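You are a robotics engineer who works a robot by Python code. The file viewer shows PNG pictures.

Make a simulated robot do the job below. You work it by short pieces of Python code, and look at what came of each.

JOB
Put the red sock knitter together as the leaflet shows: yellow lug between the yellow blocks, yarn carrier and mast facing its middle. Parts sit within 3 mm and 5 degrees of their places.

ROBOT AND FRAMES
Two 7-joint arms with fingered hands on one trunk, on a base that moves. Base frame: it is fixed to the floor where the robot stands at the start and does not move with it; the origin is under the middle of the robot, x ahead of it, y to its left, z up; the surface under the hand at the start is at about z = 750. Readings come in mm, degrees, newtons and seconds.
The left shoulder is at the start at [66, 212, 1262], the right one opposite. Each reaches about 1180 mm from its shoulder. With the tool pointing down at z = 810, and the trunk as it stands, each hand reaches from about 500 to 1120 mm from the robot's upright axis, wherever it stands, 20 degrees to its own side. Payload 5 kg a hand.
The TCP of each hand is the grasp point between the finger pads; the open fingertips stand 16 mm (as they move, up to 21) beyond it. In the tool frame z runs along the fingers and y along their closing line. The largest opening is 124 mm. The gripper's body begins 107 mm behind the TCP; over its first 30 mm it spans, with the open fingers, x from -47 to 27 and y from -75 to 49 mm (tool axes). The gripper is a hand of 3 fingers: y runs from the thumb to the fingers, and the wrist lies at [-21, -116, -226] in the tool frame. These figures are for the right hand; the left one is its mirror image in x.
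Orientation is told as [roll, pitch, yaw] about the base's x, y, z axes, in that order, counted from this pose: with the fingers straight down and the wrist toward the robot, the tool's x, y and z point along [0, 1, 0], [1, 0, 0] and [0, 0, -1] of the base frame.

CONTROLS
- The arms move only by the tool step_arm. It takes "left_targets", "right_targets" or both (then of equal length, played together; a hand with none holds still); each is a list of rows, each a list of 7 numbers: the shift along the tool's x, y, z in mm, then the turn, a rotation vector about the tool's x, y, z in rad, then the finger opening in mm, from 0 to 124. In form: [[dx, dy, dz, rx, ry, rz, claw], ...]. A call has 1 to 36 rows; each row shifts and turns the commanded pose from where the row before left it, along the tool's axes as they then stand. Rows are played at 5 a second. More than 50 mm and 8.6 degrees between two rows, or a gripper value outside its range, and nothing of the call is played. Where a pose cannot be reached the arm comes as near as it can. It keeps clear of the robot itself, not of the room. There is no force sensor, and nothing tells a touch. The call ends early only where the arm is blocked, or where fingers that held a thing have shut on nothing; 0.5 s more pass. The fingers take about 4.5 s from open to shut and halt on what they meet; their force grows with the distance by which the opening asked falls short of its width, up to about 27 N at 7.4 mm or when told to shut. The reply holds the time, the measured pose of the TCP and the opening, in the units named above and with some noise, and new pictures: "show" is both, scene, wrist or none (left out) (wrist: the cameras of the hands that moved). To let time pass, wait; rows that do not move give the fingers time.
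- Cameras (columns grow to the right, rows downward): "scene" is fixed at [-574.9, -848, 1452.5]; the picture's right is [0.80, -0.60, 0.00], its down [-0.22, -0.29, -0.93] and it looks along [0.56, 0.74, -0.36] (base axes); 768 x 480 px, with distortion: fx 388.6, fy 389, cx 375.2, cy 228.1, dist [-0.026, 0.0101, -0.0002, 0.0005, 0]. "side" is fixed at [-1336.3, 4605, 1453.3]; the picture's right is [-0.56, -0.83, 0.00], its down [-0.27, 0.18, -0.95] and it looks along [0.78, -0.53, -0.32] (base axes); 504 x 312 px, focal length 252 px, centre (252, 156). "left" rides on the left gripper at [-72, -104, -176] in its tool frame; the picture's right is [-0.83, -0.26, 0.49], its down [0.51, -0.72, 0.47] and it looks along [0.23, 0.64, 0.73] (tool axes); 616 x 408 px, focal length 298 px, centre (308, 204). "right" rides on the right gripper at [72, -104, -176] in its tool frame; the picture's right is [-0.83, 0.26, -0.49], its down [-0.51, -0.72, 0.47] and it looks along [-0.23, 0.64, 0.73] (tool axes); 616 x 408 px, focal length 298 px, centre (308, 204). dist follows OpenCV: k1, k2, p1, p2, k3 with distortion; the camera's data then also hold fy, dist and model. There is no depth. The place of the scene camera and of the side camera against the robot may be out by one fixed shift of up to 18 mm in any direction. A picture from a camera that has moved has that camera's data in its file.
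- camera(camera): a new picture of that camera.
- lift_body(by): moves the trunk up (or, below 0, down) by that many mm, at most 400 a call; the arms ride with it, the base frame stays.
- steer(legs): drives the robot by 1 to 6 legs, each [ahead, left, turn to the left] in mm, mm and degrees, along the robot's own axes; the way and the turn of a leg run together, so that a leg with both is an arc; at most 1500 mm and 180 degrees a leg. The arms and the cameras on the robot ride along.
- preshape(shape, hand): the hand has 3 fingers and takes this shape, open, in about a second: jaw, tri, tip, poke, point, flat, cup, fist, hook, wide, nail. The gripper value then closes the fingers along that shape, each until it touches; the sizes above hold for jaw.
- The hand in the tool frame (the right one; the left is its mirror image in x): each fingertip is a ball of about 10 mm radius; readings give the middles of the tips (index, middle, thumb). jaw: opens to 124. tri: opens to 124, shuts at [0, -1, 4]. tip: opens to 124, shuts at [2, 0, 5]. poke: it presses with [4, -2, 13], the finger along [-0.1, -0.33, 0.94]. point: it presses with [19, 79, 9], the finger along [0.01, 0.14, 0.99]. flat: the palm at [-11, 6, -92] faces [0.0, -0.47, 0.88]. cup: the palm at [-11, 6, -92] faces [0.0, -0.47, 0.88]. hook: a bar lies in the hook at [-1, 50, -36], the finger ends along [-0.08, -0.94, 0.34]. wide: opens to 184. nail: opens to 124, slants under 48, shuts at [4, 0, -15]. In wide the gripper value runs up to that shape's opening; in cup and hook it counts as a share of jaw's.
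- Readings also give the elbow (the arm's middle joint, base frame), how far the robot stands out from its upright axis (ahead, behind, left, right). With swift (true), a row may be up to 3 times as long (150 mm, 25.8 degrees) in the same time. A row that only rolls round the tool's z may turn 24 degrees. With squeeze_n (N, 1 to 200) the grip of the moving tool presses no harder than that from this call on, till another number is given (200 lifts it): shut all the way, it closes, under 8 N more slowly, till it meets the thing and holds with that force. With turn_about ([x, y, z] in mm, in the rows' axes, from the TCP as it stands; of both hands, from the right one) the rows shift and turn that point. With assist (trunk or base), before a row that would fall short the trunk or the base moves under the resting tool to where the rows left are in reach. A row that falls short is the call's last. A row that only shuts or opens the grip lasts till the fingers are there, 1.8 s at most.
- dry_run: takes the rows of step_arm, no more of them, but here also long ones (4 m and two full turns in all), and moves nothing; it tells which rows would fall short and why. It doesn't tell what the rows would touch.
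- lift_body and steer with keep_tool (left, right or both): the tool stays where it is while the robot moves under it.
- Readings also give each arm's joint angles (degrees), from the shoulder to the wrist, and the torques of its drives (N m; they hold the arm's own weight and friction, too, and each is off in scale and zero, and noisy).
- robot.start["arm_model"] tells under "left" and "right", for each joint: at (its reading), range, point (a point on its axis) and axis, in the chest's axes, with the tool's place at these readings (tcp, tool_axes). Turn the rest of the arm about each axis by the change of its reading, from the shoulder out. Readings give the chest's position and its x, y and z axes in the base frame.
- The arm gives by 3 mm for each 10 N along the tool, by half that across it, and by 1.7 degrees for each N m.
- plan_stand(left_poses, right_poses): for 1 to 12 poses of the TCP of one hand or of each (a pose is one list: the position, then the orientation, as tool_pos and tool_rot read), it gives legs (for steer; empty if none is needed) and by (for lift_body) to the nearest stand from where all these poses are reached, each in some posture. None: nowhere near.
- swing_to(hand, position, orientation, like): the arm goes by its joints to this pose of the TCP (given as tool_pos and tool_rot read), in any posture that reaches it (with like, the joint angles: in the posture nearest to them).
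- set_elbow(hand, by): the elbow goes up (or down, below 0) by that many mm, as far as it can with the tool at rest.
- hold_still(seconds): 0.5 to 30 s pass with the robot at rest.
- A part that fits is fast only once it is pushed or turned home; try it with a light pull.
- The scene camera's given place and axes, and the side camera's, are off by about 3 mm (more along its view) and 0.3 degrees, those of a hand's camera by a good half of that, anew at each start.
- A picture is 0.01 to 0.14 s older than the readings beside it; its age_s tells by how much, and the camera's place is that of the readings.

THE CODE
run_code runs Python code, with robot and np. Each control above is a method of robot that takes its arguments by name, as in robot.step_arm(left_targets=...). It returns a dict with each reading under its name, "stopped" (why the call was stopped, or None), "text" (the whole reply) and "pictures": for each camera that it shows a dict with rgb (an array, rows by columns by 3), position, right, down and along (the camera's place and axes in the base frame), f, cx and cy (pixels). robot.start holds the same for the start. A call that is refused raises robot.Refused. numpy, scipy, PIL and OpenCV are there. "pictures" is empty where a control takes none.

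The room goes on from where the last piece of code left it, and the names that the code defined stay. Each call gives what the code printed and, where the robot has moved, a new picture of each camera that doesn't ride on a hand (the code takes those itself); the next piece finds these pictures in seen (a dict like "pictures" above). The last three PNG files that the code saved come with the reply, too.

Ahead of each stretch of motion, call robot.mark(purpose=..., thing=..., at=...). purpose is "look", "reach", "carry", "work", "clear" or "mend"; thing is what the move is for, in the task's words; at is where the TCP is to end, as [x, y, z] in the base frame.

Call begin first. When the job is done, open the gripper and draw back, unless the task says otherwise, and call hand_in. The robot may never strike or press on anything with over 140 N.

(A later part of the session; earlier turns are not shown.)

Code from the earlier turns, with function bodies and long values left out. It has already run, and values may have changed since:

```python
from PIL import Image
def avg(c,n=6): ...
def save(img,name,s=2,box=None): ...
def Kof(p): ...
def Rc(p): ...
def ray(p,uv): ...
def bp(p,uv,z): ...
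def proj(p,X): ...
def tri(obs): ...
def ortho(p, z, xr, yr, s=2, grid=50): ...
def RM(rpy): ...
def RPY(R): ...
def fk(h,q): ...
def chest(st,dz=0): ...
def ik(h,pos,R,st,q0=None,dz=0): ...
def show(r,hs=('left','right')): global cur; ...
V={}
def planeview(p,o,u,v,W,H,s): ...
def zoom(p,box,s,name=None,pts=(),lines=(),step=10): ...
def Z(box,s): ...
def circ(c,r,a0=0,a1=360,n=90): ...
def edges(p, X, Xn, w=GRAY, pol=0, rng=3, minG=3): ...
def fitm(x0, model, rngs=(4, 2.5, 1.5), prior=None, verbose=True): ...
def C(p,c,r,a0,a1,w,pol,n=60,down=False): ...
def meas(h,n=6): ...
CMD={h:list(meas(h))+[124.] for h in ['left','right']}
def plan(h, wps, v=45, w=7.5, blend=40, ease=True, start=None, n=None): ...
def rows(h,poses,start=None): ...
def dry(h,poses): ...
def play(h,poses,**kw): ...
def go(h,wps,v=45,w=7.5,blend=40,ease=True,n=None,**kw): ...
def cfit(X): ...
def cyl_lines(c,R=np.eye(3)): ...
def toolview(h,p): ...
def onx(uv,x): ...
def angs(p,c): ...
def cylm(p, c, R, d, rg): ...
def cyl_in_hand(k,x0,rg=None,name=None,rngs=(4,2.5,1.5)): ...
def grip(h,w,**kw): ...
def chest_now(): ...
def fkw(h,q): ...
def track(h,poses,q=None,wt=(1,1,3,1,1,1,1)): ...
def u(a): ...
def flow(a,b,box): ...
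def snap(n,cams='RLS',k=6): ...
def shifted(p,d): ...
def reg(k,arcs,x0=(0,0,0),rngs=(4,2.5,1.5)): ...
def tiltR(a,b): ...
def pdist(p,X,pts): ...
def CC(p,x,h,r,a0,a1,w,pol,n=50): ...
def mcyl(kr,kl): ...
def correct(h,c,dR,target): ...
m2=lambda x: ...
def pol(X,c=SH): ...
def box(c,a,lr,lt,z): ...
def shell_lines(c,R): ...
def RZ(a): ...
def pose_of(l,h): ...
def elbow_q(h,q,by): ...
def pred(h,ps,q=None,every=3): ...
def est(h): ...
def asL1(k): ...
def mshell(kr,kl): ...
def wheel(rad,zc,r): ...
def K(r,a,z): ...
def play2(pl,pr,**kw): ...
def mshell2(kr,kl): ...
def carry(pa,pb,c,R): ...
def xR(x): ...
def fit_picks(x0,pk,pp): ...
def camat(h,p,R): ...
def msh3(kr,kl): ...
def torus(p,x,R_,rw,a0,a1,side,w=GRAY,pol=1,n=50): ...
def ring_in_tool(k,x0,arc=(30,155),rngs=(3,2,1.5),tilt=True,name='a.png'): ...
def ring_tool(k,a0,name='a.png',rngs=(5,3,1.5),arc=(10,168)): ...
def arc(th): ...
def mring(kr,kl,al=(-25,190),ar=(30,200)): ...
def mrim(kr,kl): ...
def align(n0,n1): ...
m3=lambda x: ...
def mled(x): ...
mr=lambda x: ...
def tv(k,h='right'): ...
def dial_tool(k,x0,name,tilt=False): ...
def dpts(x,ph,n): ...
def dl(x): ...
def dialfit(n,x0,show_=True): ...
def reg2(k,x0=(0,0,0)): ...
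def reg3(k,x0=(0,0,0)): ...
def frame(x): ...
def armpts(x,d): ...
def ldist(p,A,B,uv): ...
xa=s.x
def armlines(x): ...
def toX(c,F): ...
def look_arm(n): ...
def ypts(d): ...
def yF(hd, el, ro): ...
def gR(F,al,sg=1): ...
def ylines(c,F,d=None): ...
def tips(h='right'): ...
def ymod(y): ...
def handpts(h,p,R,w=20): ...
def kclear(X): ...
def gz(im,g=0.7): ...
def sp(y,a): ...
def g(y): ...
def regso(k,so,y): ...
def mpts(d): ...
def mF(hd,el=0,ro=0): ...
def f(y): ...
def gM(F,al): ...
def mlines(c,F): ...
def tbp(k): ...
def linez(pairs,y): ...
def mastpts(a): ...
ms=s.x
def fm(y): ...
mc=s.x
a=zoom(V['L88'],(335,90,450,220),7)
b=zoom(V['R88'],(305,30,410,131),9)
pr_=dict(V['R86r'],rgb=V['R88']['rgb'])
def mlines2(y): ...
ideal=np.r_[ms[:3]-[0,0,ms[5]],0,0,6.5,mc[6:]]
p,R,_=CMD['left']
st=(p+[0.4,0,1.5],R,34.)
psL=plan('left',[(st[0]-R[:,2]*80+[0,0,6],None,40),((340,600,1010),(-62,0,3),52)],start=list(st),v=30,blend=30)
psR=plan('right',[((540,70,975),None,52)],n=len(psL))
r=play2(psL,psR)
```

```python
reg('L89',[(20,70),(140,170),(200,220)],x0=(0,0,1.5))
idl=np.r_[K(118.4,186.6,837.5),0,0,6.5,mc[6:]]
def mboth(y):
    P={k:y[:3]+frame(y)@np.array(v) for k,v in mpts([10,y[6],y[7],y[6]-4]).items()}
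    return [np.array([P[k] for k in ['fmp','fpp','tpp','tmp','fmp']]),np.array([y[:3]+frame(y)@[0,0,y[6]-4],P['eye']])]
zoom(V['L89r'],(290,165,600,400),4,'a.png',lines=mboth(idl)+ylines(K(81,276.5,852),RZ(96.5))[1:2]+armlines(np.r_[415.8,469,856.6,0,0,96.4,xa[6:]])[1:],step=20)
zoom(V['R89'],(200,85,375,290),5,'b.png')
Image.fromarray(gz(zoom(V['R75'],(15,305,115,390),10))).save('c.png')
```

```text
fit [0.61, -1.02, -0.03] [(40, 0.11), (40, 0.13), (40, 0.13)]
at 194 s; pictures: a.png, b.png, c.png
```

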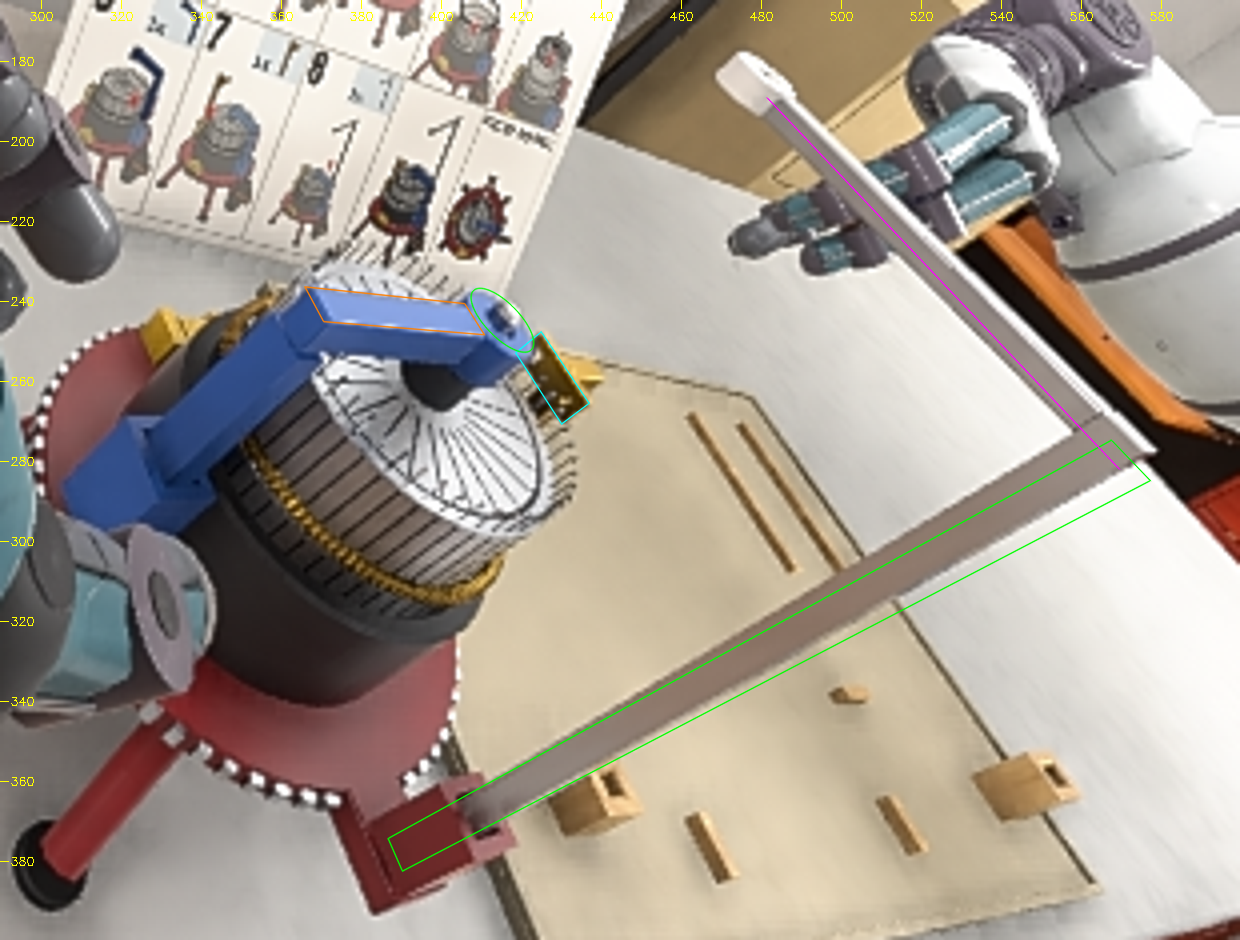

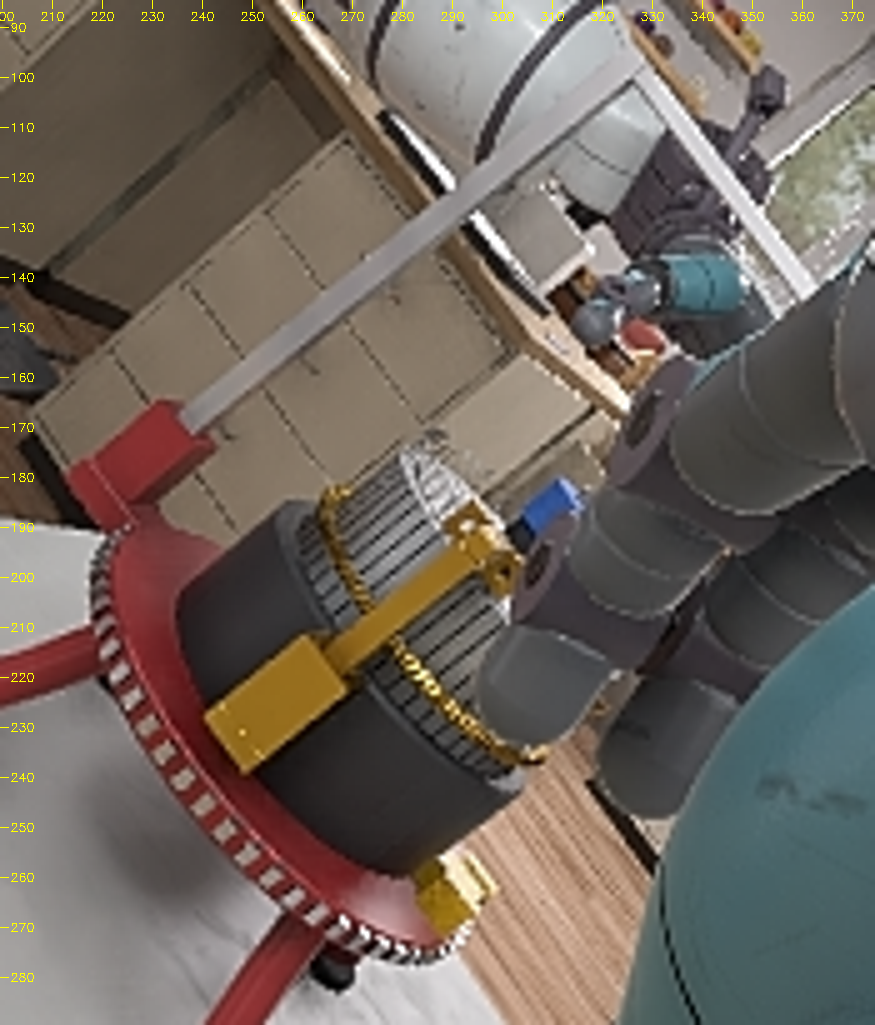

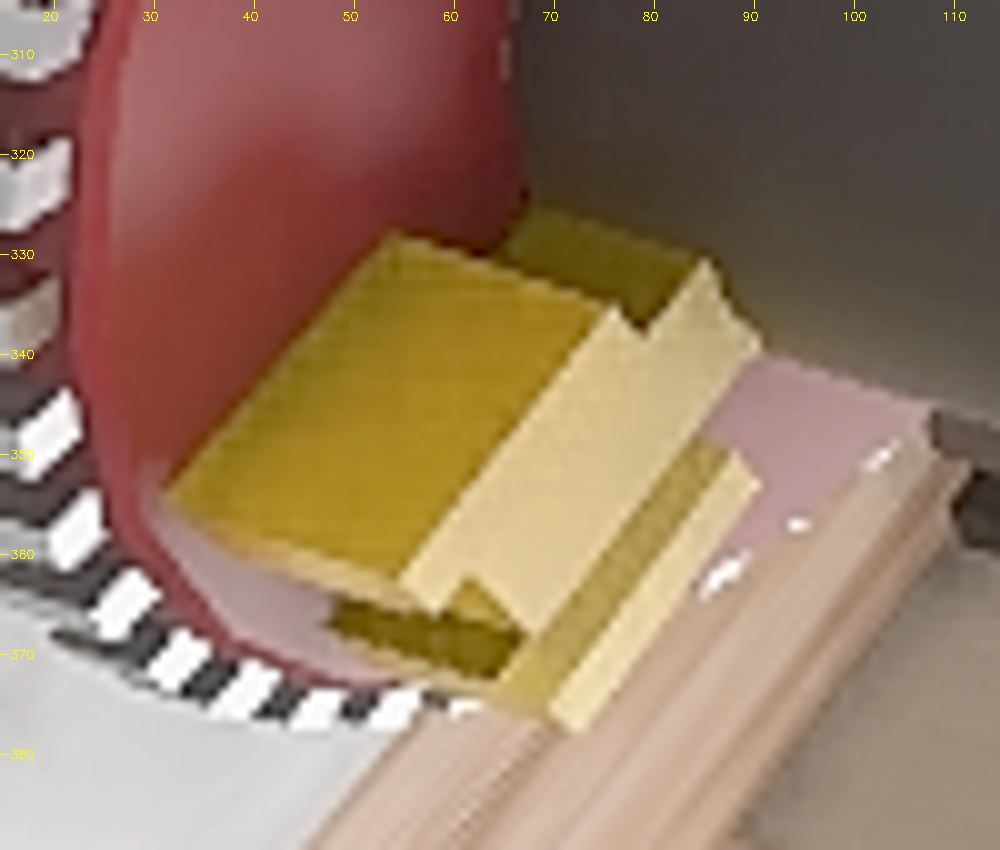

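Request:
hand_in()

```text
Handed in.
```

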